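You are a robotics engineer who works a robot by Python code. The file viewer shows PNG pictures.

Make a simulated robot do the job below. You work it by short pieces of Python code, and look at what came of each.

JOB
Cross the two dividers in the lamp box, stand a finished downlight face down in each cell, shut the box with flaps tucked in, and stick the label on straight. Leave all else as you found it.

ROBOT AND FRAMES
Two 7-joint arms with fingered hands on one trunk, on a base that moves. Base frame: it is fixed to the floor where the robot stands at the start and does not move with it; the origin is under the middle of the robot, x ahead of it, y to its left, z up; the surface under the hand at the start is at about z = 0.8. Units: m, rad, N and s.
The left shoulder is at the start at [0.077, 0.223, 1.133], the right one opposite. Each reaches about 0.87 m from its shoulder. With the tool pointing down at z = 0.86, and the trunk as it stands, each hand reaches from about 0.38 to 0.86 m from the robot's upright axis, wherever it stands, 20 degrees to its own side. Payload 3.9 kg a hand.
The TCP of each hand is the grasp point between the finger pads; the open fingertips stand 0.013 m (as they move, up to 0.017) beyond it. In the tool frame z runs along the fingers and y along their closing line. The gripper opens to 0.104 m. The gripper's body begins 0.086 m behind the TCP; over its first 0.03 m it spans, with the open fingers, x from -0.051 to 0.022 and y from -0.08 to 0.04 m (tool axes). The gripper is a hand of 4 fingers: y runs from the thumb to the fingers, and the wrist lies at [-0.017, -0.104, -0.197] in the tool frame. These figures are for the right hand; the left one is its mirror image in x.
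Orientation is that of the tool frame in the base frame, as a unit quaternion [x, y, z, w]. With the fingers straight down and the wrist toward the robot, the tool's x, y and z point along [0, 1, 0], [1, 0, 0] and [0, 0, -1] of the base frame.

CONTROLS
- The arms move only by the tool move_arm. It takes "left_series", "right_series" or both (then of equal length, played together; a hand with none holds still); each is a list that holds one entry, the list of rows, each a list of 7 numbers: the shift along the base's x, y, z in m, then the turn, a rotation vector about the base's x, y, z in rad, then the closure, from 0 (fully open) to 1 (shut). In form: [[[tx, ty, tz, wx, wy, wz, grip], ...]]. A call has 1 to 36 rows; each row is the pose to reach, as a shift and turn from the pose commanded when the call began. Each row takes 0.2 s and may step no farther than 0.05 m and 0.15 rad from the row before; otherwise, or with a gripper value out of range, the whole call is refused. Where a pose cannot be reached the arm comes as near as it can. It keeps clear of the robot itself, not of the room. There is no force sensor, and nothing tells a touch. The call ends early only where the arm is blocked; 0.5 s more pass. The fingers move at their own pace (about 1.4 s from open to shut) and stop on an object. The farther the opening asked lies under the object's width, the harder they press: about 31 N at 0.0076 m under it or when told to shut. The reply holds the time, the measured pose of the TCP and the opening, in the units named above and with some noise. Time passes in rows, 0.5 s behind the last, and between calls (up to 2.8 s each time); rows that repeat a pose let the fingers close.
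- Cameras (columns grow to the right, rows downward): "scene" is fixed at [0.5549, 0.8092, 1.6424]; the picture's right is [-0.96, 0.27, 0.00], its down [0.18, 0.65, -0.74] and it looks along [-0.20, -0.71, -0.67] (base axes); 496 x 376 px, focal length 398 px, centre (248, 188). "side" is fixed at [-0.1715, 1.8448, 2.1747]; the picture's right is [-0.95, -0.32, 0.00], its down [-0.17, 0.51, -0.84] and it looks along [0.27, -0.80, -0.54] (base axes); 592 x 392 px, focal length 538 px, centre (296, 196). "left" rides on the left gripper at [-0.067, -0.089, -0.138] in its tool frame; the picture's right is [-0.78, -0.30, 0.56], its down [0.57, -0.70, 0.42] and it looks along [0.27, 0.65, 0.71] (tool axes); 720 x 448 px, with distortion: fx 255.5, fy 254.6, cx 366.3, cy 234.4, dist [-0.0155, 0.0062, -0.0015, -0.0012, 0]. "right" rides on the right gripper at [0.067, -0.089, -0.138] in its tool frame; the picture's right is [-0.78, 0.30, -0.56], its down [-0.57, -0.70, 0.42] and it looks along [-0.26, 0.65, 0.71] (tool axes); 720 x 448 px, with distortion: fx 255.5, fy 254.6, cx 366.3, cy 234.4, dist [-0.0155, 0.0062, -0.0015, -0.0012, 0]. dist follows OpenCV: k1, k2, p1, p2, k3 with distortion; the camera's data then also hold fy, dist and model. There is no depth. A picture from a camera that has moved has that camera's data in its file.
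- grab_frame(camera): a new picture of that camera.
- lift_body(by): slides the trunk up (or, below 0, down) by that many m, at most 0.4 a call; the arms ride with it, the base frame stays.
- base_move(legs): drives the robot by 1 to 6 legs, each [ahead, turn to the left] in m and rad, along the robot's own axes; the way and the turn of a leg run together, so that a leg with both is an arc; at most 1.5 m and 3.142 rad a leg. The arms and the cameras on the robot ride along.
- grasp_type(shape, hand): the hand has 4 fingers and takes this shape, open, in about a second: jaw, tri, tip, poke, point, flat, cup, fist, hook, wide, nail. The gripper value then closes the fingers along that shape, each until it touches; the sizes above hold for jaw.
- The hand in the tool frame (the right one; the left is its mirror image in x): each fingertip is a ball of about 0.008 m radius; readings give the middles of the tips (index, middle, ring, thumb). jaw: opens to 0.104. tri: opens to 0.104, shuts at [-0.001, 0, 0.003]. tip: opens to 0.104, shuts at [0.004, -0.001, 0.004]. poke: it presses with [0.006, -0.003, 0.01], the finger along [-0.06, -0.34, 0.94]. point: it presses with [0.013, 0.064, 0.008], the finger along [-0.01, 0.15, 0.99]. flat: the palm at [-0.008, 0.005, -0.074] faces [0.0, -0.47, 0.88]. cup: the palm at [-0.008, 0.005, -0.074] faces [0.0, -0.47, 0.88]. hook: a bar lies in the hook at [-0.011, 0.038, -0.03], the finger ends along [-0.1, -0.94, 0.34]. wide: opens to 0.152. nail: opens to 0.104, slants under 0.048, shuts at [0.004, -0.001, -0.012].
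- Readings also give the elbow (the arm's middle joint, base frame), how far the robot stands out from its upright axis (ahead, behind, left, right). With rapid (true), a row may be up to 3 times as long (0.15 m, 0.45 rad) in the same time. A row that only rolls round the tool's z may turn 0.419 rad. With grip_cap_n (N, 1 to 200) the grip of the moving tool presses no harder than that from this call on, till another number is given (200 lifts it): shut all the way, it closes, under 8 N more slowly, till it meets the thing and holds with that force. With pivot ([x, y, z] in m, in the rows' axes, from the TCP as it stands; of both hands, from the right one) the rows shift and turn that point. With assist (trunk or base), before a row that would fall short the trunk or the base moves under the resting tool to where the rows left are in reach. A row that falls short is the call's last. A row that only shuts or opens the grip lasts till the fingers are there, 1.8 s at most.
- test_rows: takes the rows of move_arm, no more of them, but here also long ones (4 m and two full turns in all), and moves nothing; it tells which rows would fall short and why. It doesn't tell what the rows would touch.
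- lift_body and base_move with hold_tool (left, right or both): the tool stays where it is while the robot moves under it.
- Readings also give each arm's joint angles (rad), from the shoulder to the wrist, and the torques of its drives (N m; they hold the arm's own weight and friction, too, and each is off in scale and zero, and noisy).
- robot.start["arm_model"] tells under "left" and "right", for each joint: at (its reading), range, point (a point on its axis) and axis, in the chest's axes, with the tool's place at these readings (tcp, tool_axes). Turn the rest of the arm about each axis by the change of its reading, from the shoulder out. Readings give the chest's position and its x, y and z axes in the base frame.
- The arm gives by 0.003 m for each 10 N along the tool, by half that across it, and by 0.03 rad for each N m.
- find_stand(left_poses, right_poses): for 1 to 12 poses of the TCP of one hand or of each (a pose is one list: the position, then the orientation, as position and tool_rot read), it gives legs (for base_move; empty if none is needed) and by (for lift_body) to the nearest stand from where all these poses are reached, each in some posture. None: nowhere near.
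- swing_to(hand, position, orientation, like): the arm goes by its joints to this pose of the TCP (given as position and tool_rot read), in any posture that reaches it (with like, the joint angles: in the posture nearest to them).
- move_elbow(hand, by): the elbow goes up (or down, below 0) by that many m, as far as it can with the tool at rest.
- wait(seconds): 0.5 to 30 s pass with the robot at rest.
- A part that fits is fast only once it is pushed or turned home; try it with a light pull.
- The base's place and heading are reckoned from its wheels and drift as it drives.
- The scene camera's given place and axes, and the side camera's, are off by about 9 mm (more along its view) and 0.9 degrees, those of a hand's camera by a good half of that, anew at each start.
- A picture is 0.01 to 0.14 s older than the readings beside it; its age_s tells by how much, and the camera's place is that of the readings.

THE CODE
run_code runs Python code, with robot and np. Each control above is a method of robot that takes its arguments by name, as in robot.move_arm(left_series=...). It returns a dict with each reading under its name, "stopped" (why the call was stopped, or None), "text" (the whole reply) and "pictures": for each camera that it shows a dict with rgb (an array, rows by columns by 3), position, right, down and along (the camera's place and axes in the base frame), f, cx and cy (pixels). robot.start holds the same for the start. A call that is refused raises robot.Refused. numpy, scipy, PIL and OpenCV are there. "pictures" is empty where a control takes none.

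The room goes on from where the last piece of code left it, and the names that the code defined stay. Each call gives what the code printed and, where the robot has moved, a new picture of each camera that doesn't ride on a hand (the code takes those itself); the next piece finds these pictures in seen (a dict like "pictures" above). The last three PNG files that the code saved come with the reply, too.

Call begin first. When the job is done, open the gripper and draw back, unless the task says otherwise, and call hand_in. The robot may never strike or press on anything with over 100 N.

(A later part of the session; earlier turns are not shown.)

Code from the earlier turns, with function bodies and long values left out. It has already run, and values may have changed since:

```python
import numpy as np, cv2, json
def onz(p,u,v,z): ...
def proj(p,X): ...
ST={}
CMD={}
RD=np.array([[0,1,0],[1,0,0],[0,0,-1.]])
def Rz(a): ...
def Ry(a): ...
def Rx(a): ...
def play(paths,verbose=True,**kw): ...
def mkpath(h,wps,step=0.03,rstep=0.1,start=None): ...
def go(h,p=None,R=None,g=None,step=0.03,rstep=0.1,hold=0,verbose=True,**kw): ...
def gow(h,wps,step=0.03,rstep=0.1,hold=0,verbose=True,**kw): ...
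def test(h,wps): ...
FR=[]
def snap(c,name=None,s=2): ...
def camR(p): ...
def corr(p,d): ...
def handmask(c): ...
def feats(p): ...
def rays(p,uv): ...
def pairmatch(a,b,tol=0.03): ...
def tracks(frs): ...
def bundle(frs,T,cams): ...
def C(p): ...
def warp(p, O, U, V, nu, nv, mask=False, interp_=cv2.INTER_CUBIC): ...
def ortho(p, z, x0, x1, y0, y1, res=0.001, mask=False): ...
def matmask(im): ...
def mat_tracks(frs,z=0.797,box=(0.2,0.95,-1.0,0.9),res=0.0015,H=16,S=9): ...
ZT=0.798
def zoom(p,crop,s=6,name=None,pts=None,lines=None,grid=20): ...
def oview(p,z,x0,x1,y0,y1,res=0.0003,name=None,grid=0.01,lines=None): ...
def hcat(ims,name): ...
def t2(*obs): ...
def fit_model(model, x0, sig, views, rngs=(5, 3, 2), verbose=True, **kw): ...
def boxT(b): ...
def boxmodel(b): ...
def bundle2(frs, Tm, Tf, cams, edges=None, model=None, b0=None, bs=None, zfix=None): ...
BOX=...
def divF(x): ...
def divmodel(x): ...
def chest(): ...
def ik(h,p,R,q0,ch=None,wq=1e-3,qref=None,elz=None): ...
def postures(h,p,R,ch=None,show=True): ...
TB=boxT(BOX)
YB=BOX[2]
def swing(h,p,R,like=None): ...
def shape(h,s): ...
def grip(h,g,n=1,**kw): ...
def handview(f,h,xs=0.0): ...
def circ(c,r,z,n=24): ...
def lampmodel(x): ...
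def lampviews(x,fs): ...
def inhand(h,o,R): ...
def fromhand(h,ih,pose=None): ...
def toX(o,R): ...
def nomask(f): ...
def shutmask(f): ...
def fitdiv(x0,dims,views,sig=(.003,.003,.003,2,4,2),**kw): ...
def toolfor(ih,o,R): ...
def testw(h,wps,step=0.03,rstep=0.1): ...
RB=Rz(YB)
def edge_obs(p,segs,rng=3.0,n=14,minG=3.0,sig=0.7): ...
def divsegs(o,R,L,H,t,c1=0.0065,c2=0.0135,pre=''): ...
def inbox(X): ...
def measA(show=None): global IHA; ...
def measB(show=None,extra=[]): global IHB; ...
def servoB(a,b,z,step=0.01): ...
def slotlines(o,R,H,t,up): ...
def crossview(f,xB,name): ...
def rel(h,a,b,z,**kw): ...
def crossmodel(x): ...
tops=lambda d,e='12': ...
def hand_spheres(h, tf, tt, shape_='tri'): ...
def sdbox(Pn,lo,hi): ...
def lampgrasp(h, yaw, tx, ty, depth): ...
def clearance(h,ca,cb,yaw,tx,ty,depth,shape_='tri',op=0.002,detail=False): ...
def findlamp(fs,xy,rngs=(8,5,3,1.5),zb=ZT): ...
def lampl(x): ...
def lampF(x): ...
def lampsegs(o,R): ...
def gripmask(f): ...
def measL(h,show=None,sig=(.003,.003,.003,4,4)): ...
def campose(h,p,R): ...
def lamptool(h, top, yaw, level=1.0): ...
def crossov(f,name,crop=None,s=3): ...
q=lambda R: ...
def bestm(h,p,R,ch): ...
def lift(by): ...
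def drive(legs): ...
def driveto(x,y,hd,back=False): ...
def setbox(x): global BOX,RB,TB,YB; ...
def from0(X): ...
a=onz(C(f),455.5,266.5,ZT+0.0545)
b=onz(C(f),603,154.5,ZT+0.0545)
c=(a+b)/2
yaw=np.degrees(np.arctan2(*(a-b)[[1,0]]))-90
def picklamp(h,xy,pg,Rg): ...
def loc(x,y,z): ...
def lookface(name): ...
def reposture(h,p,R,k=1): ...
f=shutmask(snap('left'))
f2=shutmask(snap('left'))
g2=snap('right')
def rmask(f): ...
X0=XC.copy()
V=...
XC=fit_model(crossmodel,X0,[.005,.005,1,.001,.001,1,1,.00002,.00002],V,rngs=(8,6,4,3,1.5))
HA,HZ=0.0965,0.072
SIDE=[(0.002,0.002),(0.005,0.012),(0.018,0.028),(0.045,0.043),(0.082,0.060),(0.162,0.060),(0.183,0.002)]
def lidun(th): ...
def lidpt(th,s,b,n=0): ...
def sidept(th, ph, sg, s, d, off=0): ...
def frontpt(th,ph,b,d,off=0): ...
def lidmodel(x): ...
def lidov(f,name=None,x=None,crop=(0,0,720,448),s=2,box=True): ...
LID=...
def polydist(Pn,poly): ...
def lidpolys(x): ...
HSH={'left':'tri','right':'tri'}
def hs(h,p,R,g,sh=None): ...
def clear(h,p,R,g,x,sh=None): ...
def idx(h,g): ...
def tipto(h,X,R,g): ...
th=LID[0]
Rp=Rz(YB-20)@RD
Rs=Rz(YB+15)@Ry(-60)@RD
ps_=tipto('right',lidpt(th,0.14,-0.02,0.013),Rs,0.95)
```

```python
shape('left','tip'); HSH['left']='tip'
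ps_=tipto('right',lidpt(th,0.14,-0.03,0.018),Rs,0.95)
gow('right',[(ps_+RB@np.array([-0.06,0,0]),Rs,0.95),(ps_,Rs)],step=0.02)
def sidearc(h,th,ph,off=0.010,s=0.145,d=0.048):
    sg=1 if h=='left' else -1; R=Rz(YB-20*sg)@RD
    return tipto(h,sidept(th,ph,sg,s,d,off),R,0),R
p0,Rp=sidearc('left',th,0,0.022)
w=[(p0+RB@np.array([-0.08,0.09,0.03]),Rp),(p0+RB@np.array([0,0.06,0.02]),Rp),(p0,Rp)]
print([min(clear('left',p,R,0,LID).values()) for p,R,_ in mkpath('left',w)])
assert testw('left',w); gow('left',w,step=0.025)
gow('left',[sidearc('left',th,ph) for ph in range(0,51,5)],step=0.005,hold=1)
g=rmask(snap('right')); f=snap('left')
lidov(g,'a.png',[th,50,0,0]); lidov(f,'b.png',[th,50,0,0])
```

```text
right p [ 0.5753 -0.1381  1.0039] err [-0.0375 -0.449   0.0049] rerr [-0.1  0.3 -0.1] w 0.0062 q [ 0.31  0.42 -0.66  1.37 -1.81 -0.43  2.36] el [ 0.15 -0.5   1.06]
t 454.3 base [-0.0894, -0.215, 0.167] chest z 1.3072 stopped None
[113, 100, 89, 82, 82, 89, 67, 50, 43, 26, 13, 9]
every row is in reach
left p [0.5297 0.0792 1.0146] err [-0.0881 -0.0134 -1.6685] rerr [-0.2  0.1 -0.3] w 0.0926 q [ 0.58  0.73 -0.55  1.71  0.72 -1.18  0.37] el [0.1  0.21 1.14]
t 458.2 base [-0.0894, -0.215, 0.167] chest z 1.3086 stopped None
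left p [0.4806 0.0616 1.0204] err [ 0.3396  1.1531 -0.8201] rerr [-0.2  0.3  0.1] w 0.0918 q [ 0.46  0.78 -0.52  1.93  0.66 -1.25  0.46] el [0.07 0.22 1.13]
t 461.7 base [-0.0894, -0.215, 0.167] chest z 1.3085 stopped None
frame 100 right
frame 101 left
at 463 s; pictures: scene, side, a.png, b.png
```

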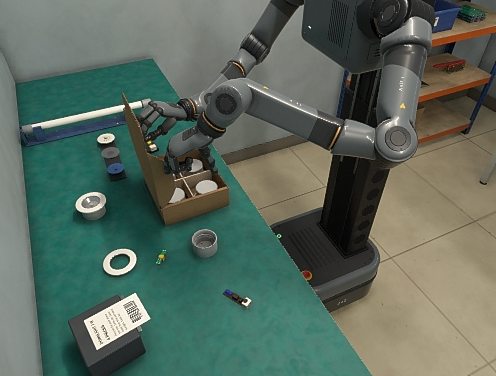

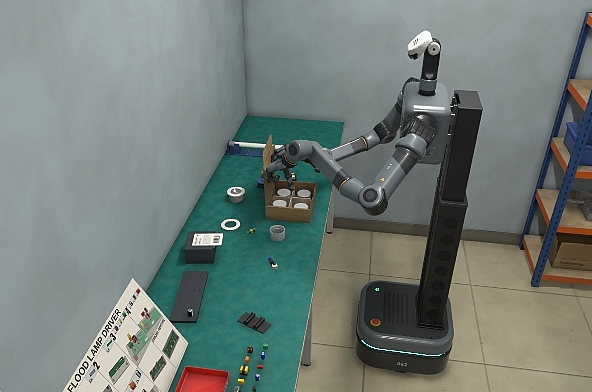

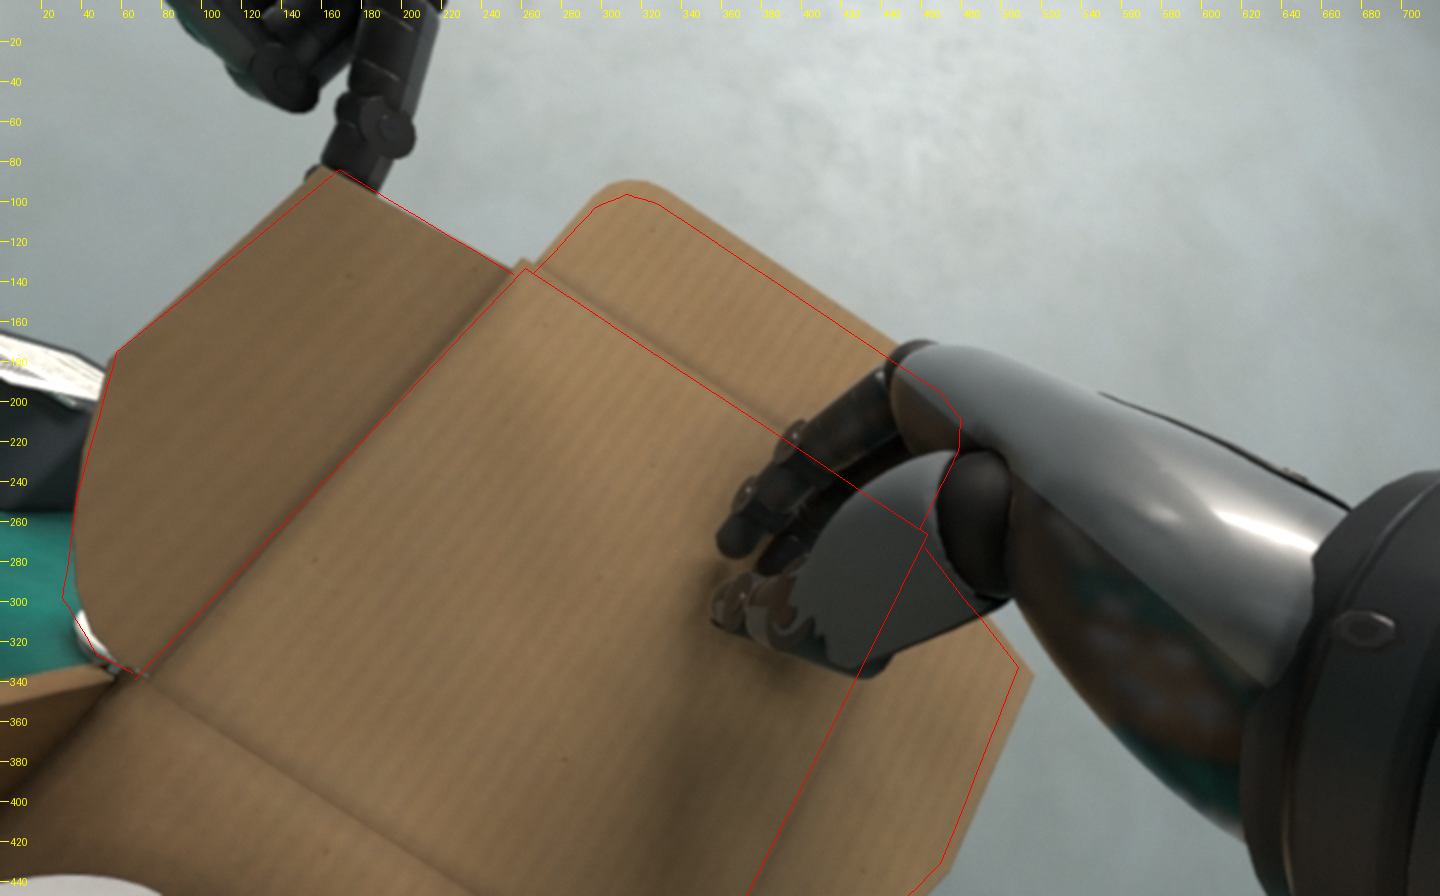

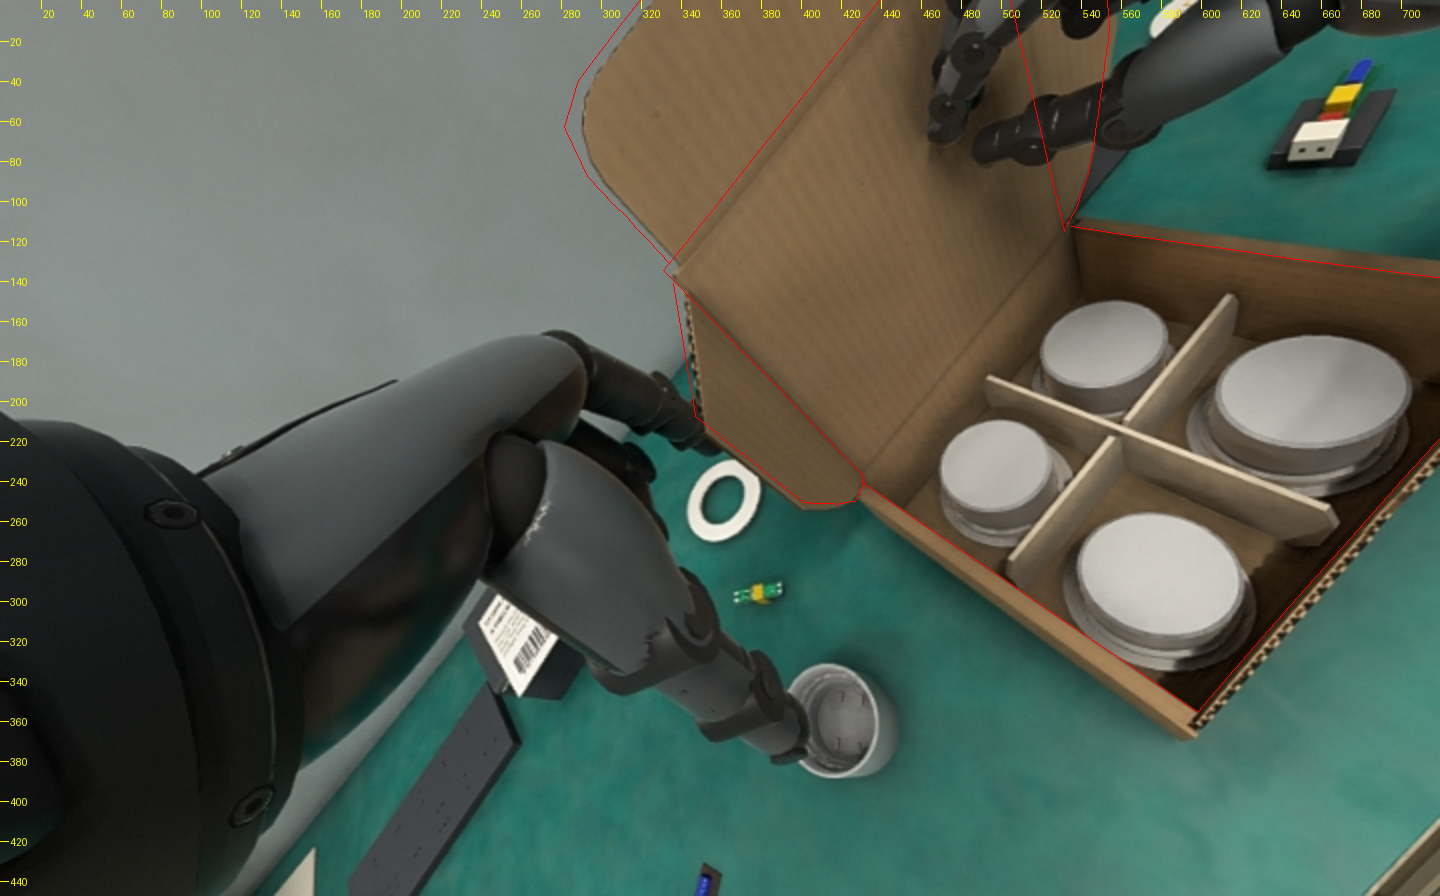

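```python
def fitlid(views,x0=None,sig=(4,15,15,15),rngs=(10,6,3,2),scan=None):
    global LID
    x0=np.array(LID if x0 is None else x0,float)
    if scan is not None:
        k,vals=scan; sc=[]
        for v in vals:
            y=x0.copy(); y[k]=v; M=lidmodel(y); s=0
            for f,ks in views: s+=sum(min(o[4],25) for o in edge_obs(f,[(q,M[q]) for q in ks],2.0,n=6))
            sc.append(s)
        x0[k]=vals[int(np.argmax(sc))]; rngs=(4,3,2)
    LID=fit_model(lidmodel,x0,sig,views,rngs=rngs); return LID
fitlid([(g,['l3','l4','l5','fl','ft','r4'])],[93,47,0,0]); th=LID[0]
gow('left',[sidearc('left',th,ph) for ph in range(45,-1,-9)],step=0.008,hold=3,verbose=False)
g=rmask(snap('right')); fitlid([(g,['l3','l4','l5','fl','ft','r4'])],scan=(1,np.arange(0,55,1.5))); lidov(g,'a.png')
gow('left',[sidearc('left',th,ph) for ph in range(10,91,5)],step=0.005,hold=1,verbose=False)
g=rmask(snap('right')); fitlid([(g,['l3','l4','l5','fl','ft','r4'])],scan=(1,np.arange(70,100,1.5))); lidov(g,'b.png')
gow('left',[sidearc('left',th,ph) for ph in range(85,10,-9)],step=0.008,hold=3,verbose=False)
g=rmask(snap('right')); fitlid([(g,['l3','l4','l5','fl','ft','r4'])],scan=(1,np.arange(10,100,1.5))); lidov(g,'c.png')
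```

```text
fit [94.2494 41.4499  5.5509  6.49  ] [(81, 0.29)]
frame 102 right
fit [94.6672 28.2765  5.2664  5.953 ] [(81, 0.3)]
frame 103 right
fit [93.844  85.2452  1.4795  3.4738] [(75, 0.24)]
frame 104 right
fit [93.3742 54.8083  2.0238  4.7486] [(81, 0.27)]
at 476 s; pictures: scene, side, a.png, b.png, c.png
```

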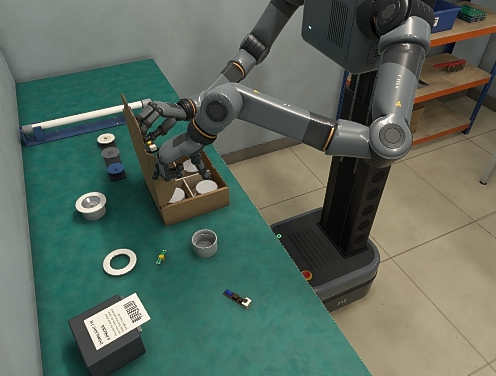

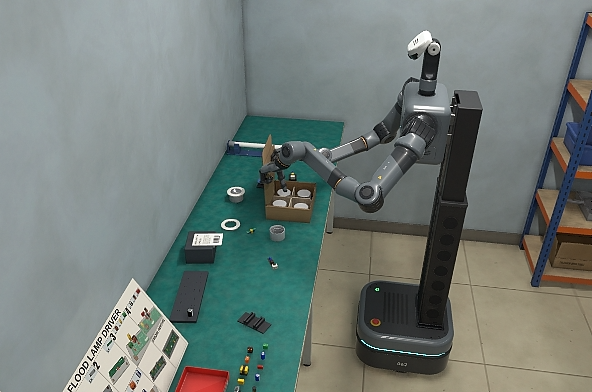

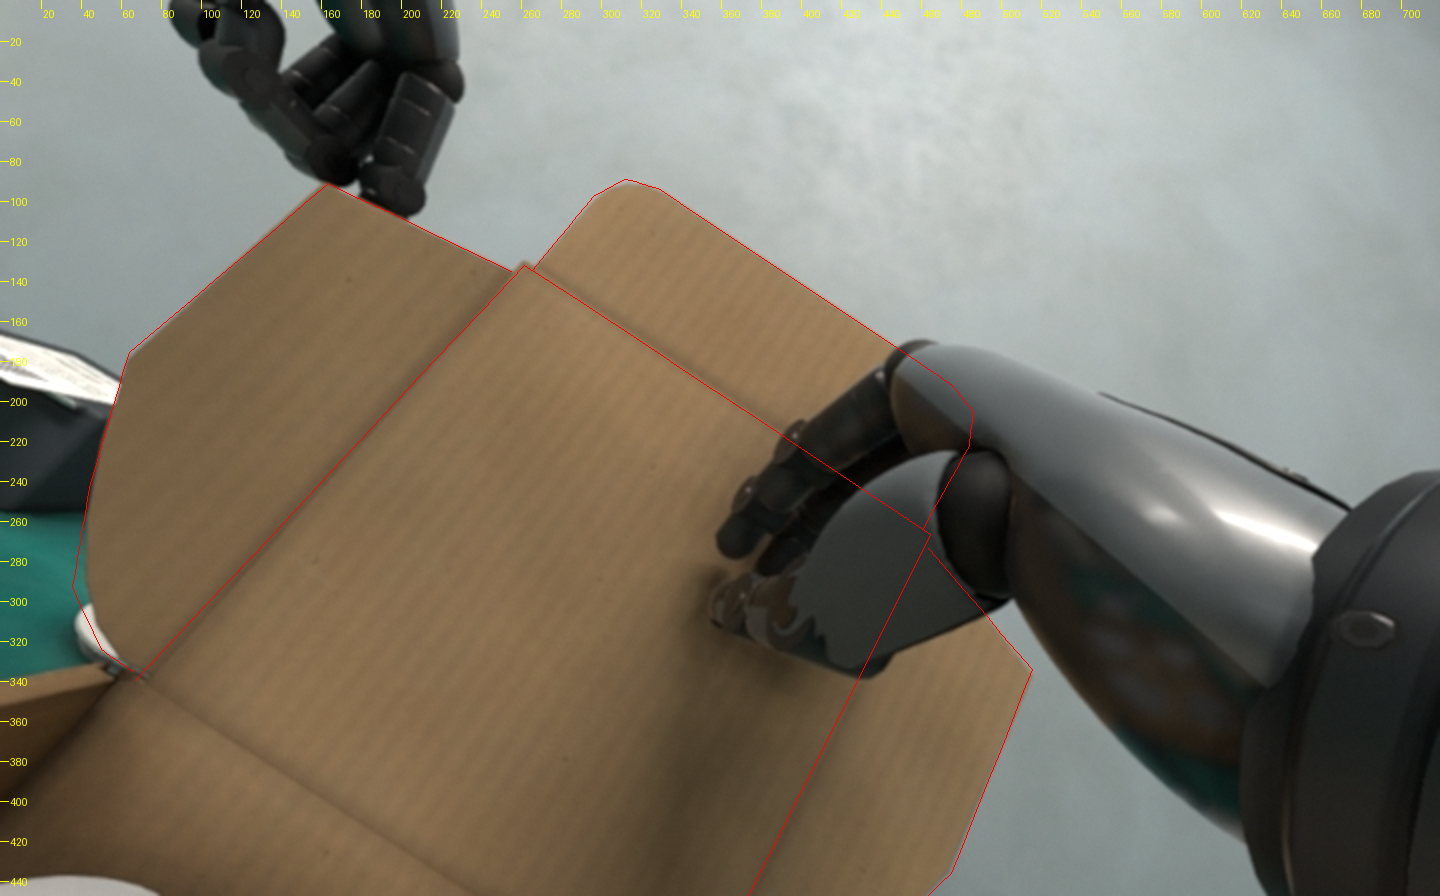

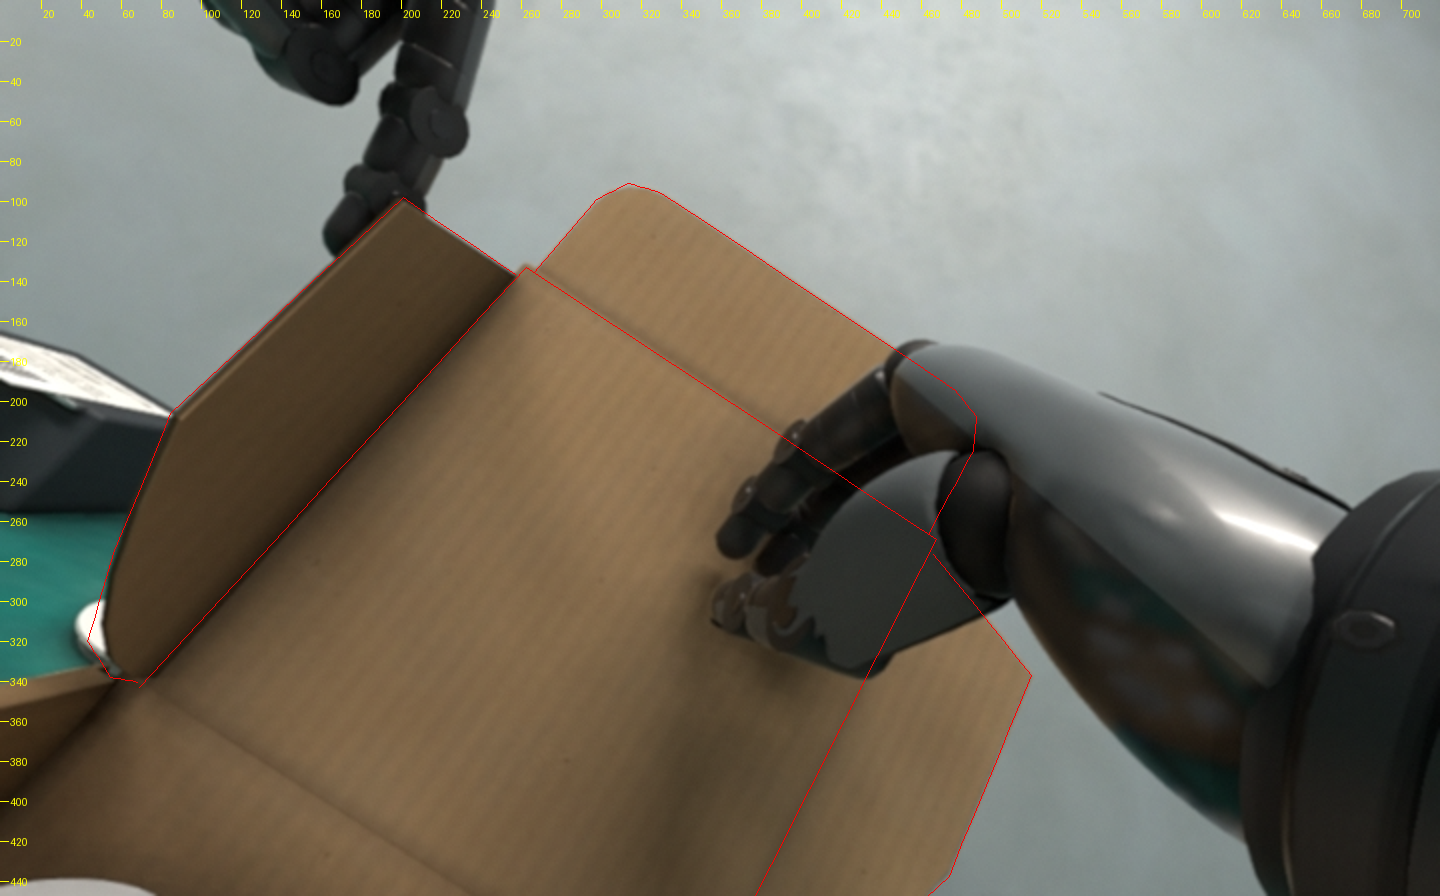

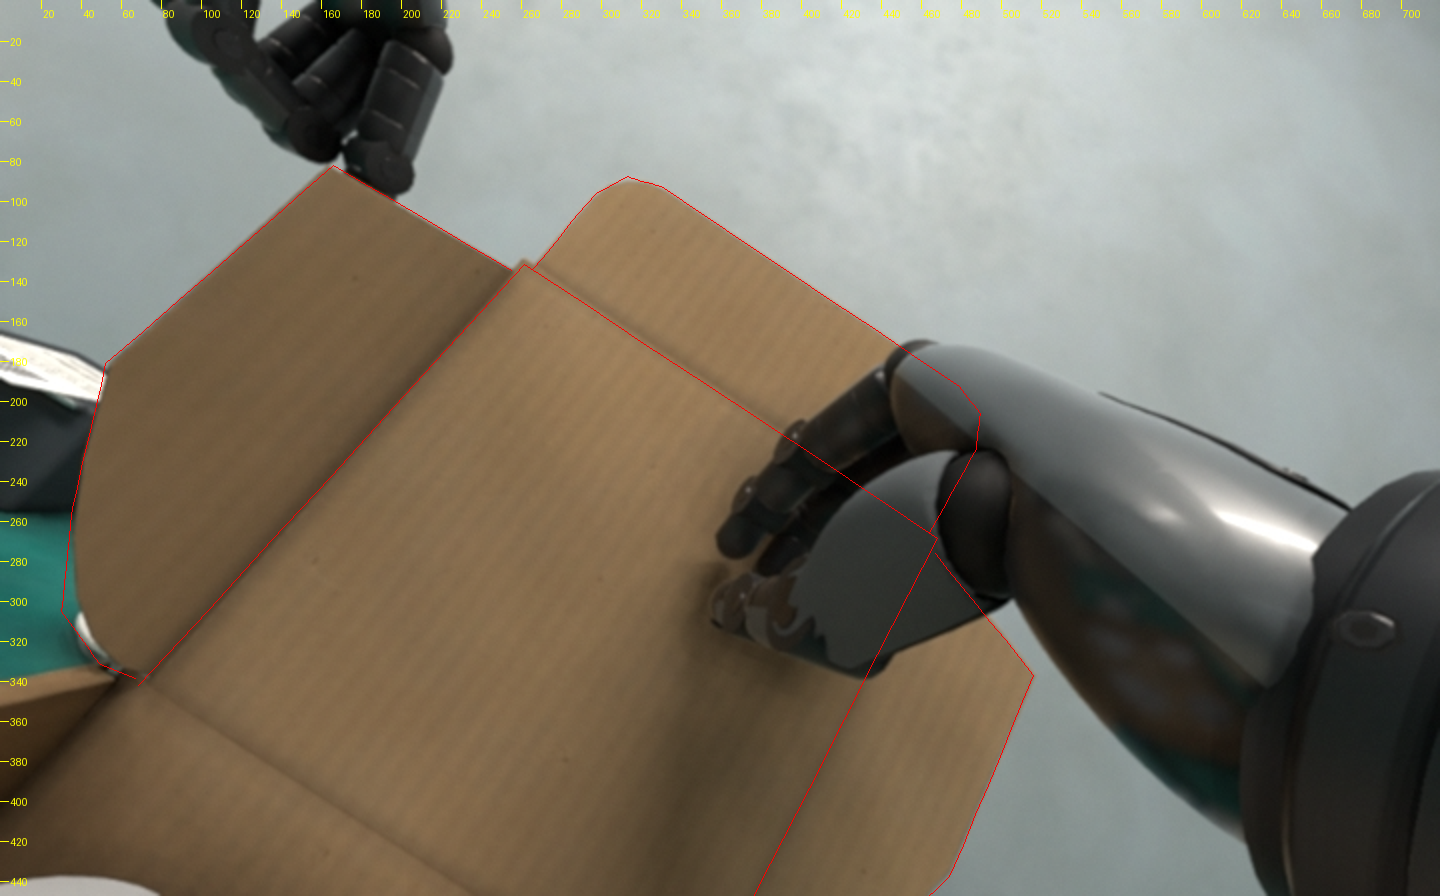

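```python
SIDE=[(0.002,0.002),(0.007,0.013),(0.021,0.027),(0.045,0.043),(0.082,0.060),(0.162,0.060),(0.183,0.002)]
th=93.7; KL=['l3','l4','l5','fl','ft','r4']
gow('left',[sidearc('left',th,ph) for ph in list(range(25,90,10))+list(range(90,121,5))],step=0.009,hold=1,verbose=False)
g=rmask(snap('right')); f=snap('left'); fitlid([(g,KL),(f,['l4','l5','fl'])],[93.5,110,1,2],scan=(1,np.arange(95,130,1.5))); lidov(g,'a.png'); lidov(f,'b.png')
gow('left',[sidearc('left',th,ph) for ph in range(115,40,-9)],step=0.009,hold=3,verbose=False)
g=rmask(snap('right')); fitlid([(g,KL)],scan=(1,np.arange(50,110,1.5))); lidov(g,'c.png')
```

```text
frame 105 right
frame 106 left
fit [ 94.5129 114.5775   1.6465   3.8324] [(80, 0.25), (16, 0.76)]
frame 107 right
fit [96.5914 76.0563  4.6733  6.8439] [(80, 0.5)]
at 483 s; pictures: scene, side, a.png, b.png, c.png
```

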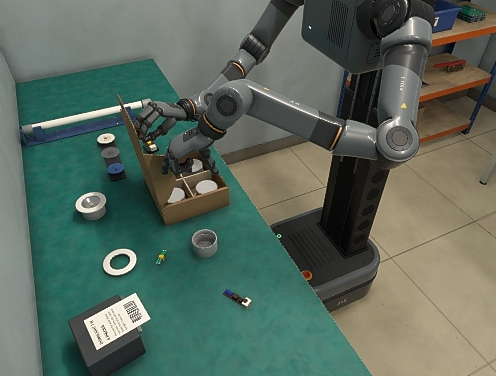

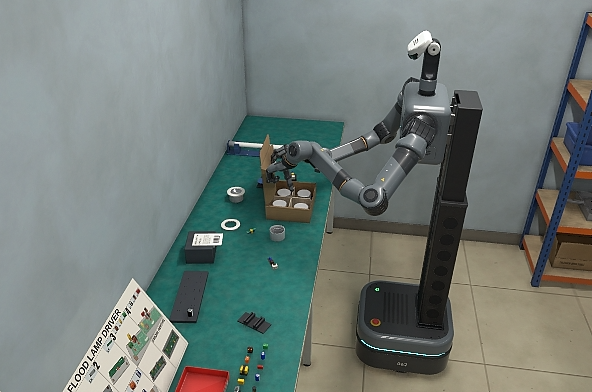

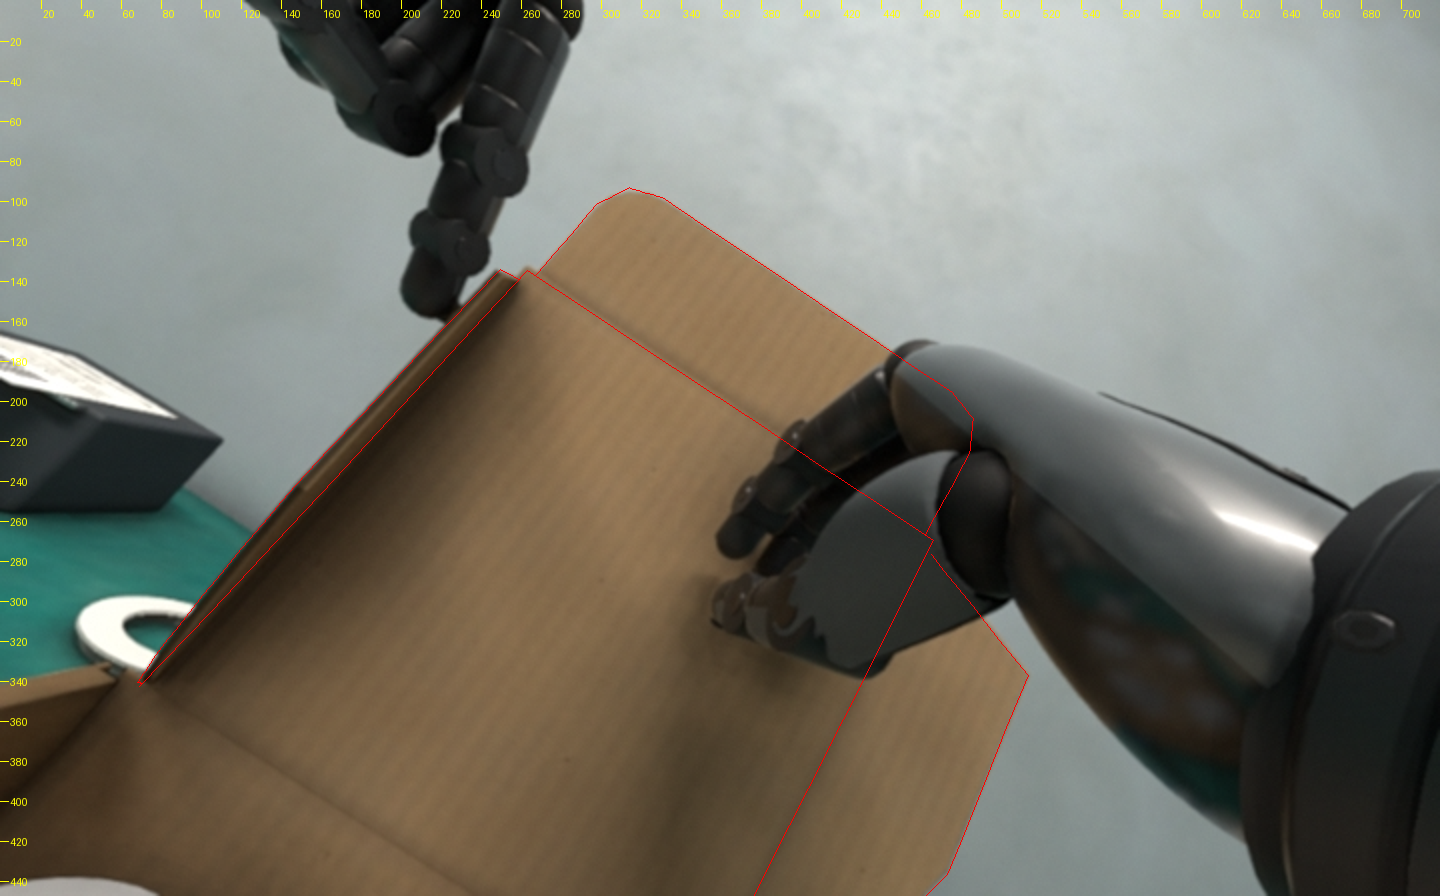

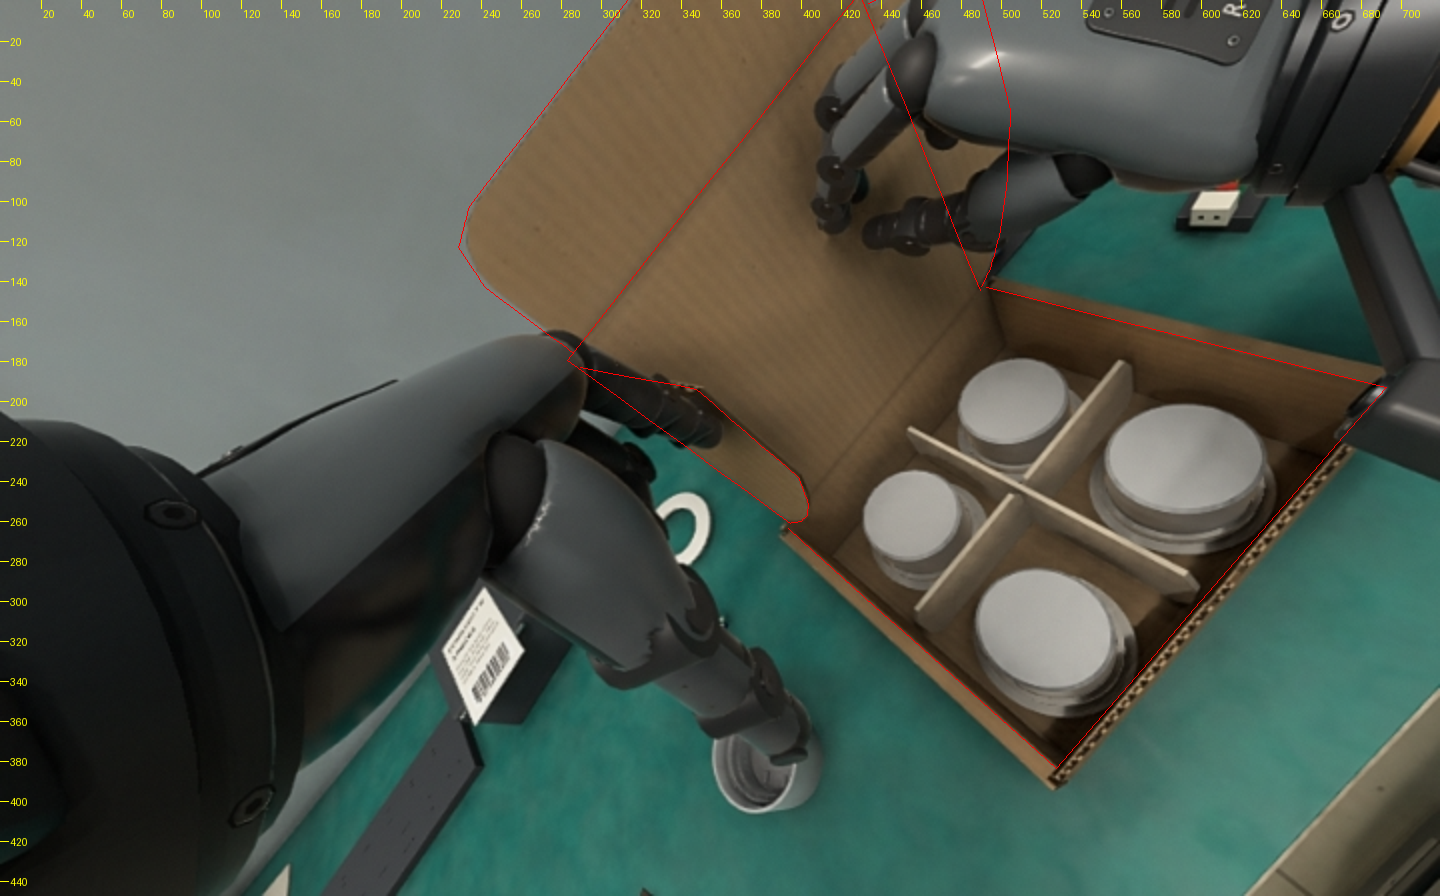

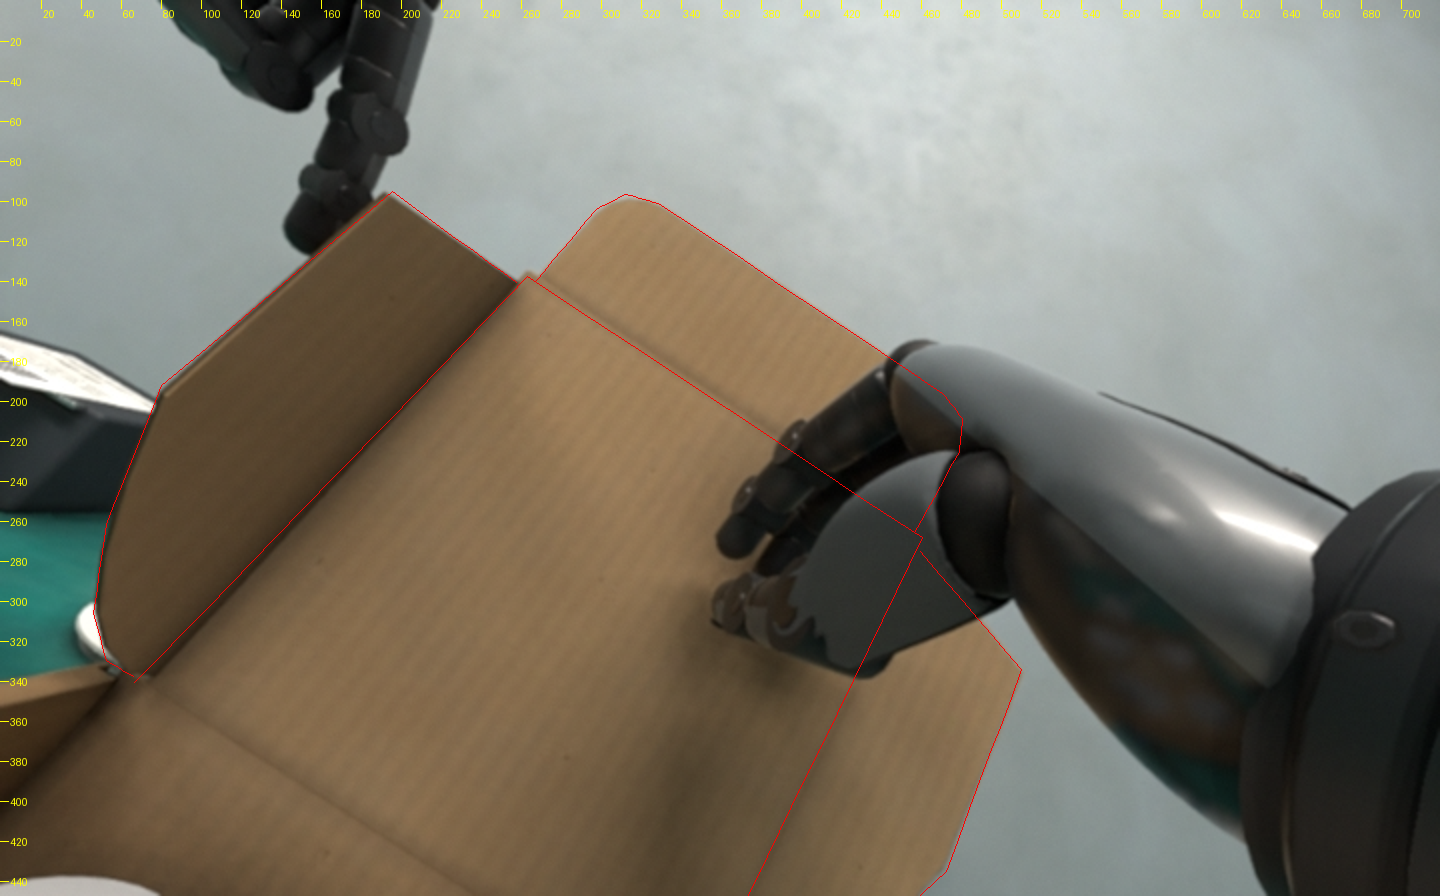

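```python
def sidearc(h,th,ph,off=0.010,s=0.145,d=0.046):
    sg=1 if h=='left' else -1; R=Rz(YB-20*sg)@RD
    return tipto(h,sidept(th,ph,sg,s,d,off),R,0),R
th=95.5
gow('left',[sidearc('left',th,ph) for ph in list(range(60,110,10))+list(range(110,139,4))],step=0.009,hold=1,verbose=False)
g=rmask(snap('right')); f=snap('left'); fitlid([(g,KL),(f,['l2','l3','l4','l5','fl'])],[95.5,130,1,2],scan=(1,np.arange(115,145,1.5))); lidov(g,'a.png'); lidov(f,'b.png')
gow('left',[sidearc('left',th,ph) for ph in range(130,50,-9)],step=0.009,hold=3,verbose=False)
g=rmask(snap('right')); f=snap('left'); fitlid([(g,KL),(f,['l2','l3','l4','l5','fl'])],scan=(1,np.arange(70,110,1.5))); lidov(f,'c.png',crop=(260,80,520,340),s=5)
```

```text
frame 108 right
frame 109 left
fit [ 97.5962 121.8247   4.5489   6.8266] [(80, 0.35), (33, 0.78)]
frame 110 right
frame 111 left
fit [97.8748 87.7101  5.0742  8.4125] [(76, 0.33), (63, 1.14)]
at 489 s; pictures: scene, side, a.png, b.png, c.png
```

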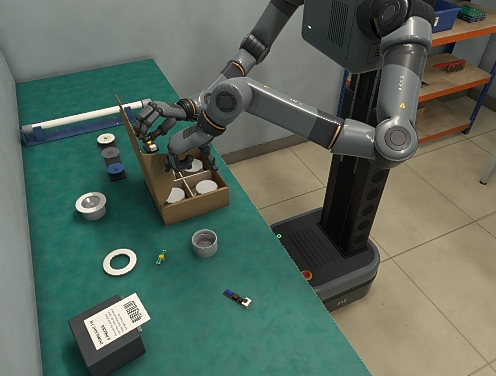

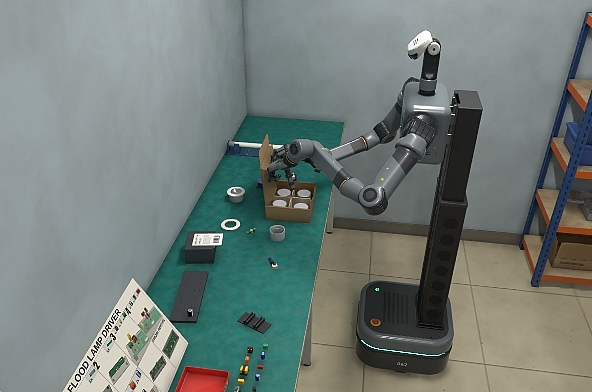

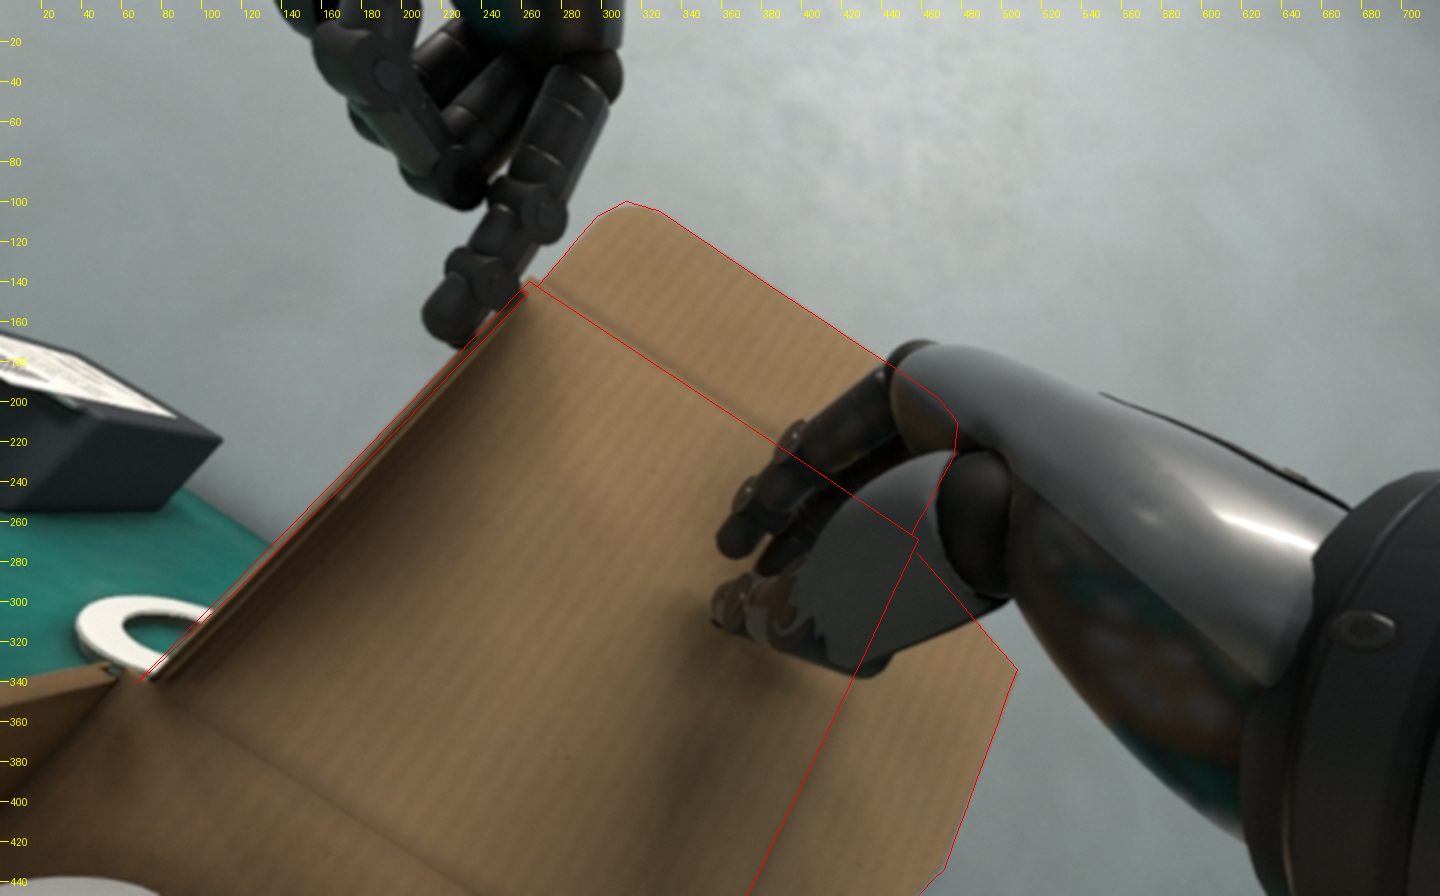

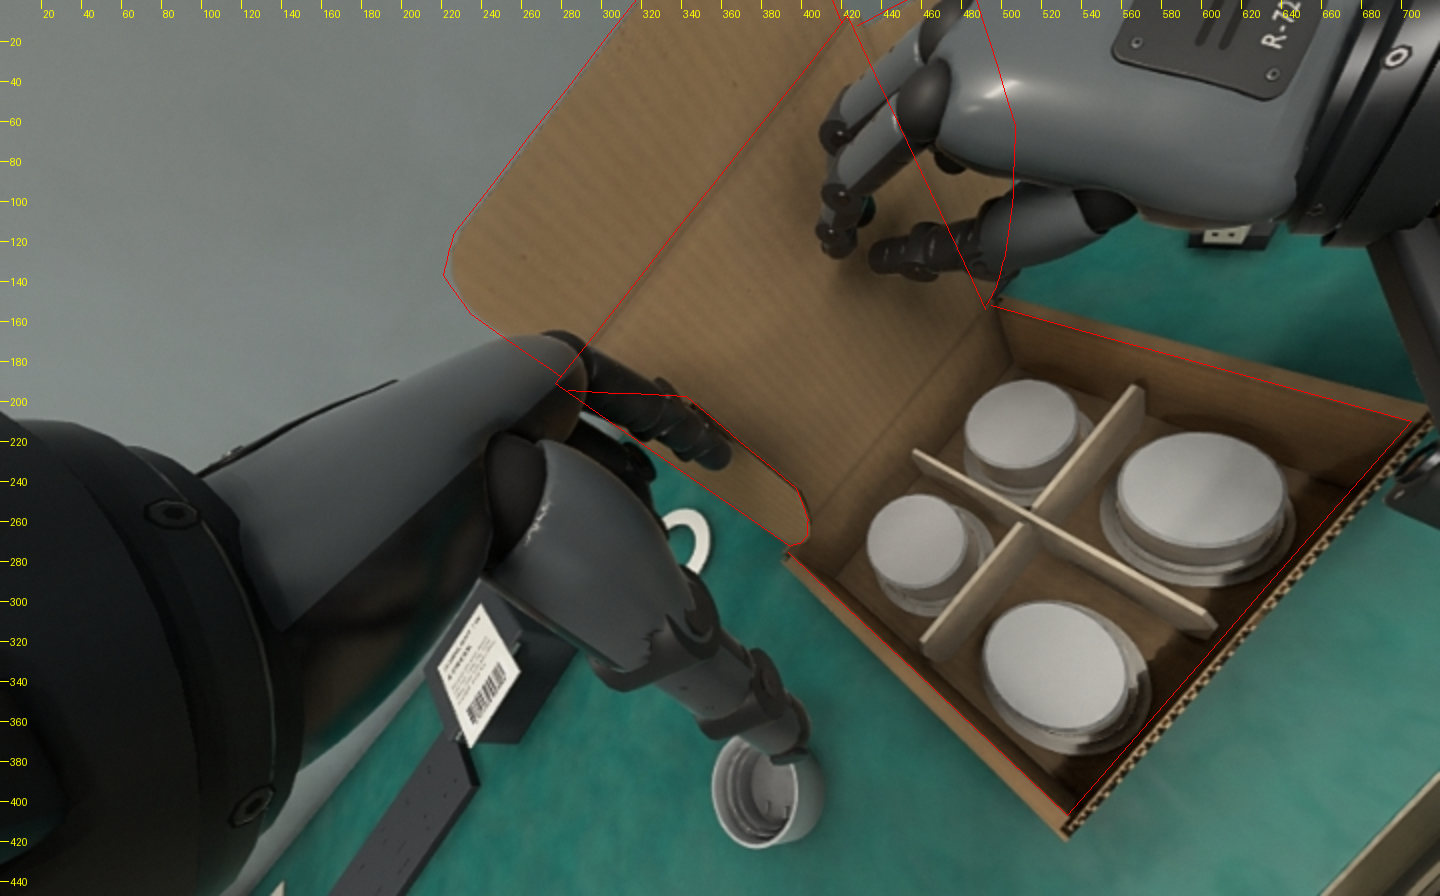

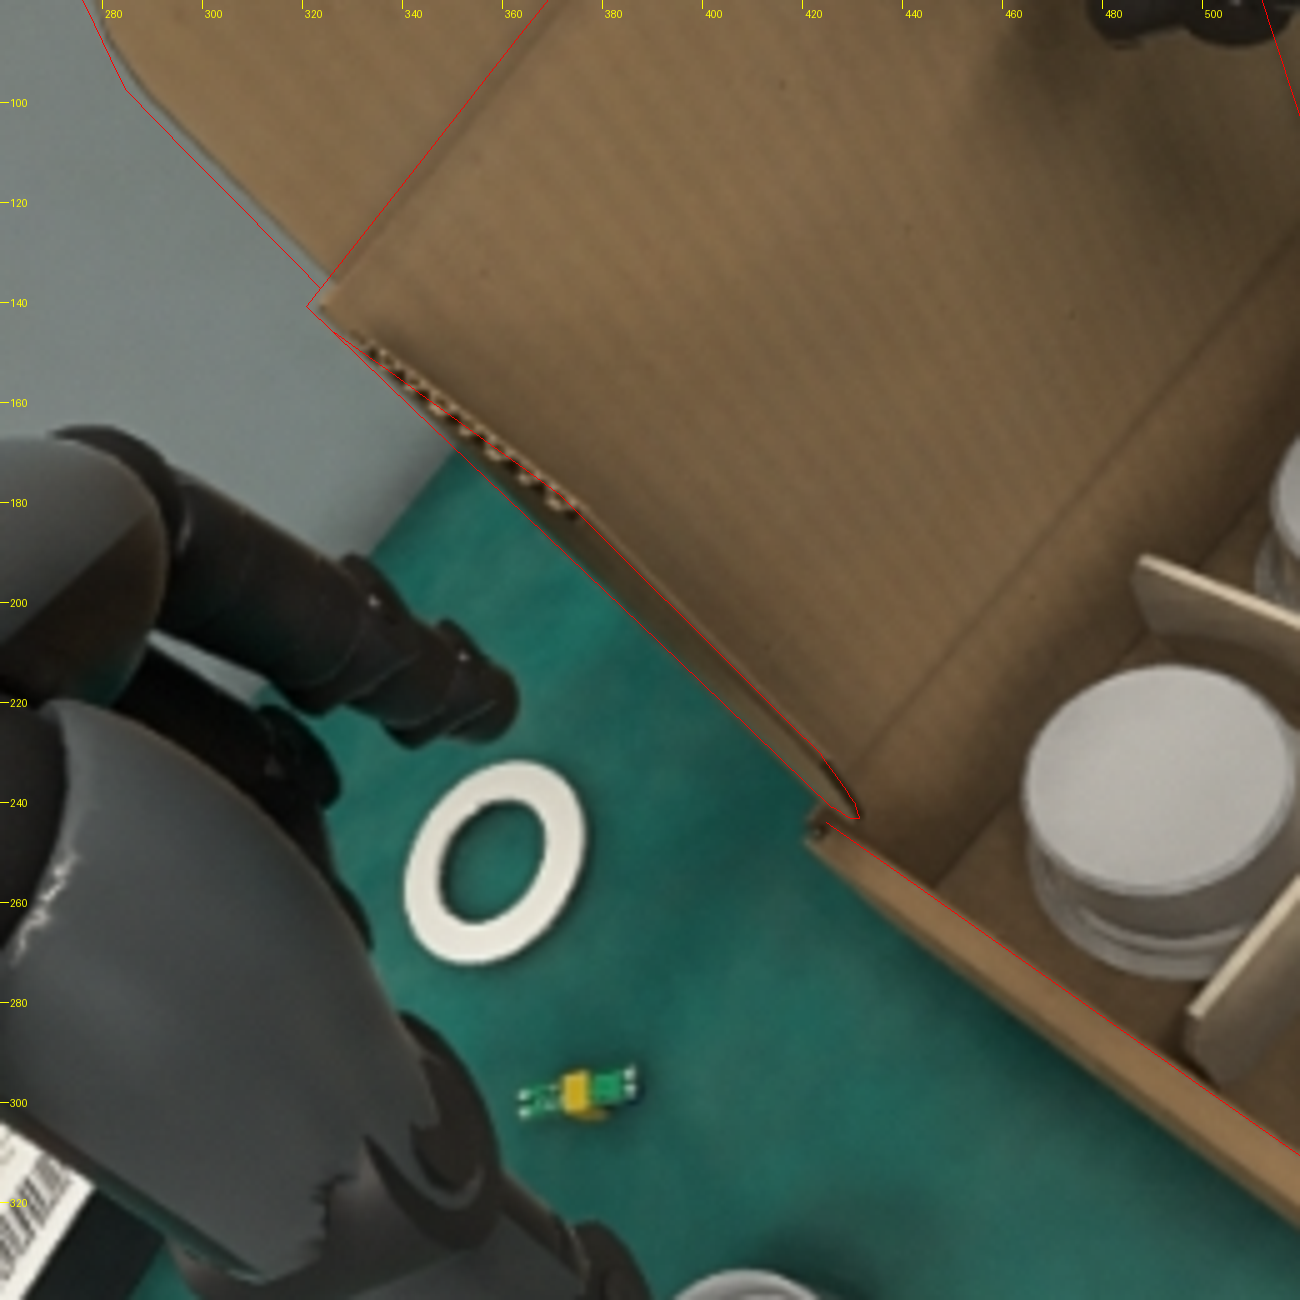

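```python
p,R=CMD['left']
gow('left',[(p+RB@np.array([-0.03,0.04,0.02]),R),(TB(-0.04,0.185,0.22),Rz(YB-10)@Ry(-20)@RD)],hold=2)
f=snap('left'); print('cam in box',inbox(C(f)['position']))
def refitbox(views,rngs=(4,3,1.5),cross=True):
    global XC
    XC=fit_model(crossmodel,XC,[.005,.005,1,.002,.002,1,1,.00002,.00002],views,rngs=rngs); setbox(XC)
BK=['Rti','Rto','Lti','Lto','Fbo']+tops('A')+tops('B')
refitbox([(f,BK),(FR[111],BK)])
fitlid([(f,['l2','l3','l4','l5','fl','ft','r4','r5']),(FR[110],KL)],[97,86,0,0],sig=(4,15,2,2),rngs=(4,3,2))
u,v=proj(C(f),sidept(LID[0],90,1,0.09,0.03))[0].astype(int)
lidov(f,'a.png',crop=(u-100,v-90,u+100,v+90),s=6); zoom(f,(u-100,v-90,u+100,v+90),6,'b.png')
```

```text
left p [0.412  0.0605 1.018 ] err [ 0.651  -0.1574  0.    ] rerr [-0.1 -0.  -0. ] w 0.1013 q [-0.04  0.75 -0.45  2.25  0.04 -0.96  0.73] el [-0.07  0.2   1.09]
t 490.6 base [-0.0894, -0.215, 0.167] chest z 1.3084 stopped None
frame 112 left
cam in box [-0.189   0.1398  0.3175]
fit [ 0.4847 -0.1142 10.1556  0.0001 -0.0007  0.4532  0.5404  0.0545  0.0545] [(163, 0.51), (178, 0.16)]
fit [97.7898 83.5554  3.4905  8.5925] [(78, 0.82), (80, 0.56)]
at 491 s; pictures: scene, side, a.png, b.png
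```

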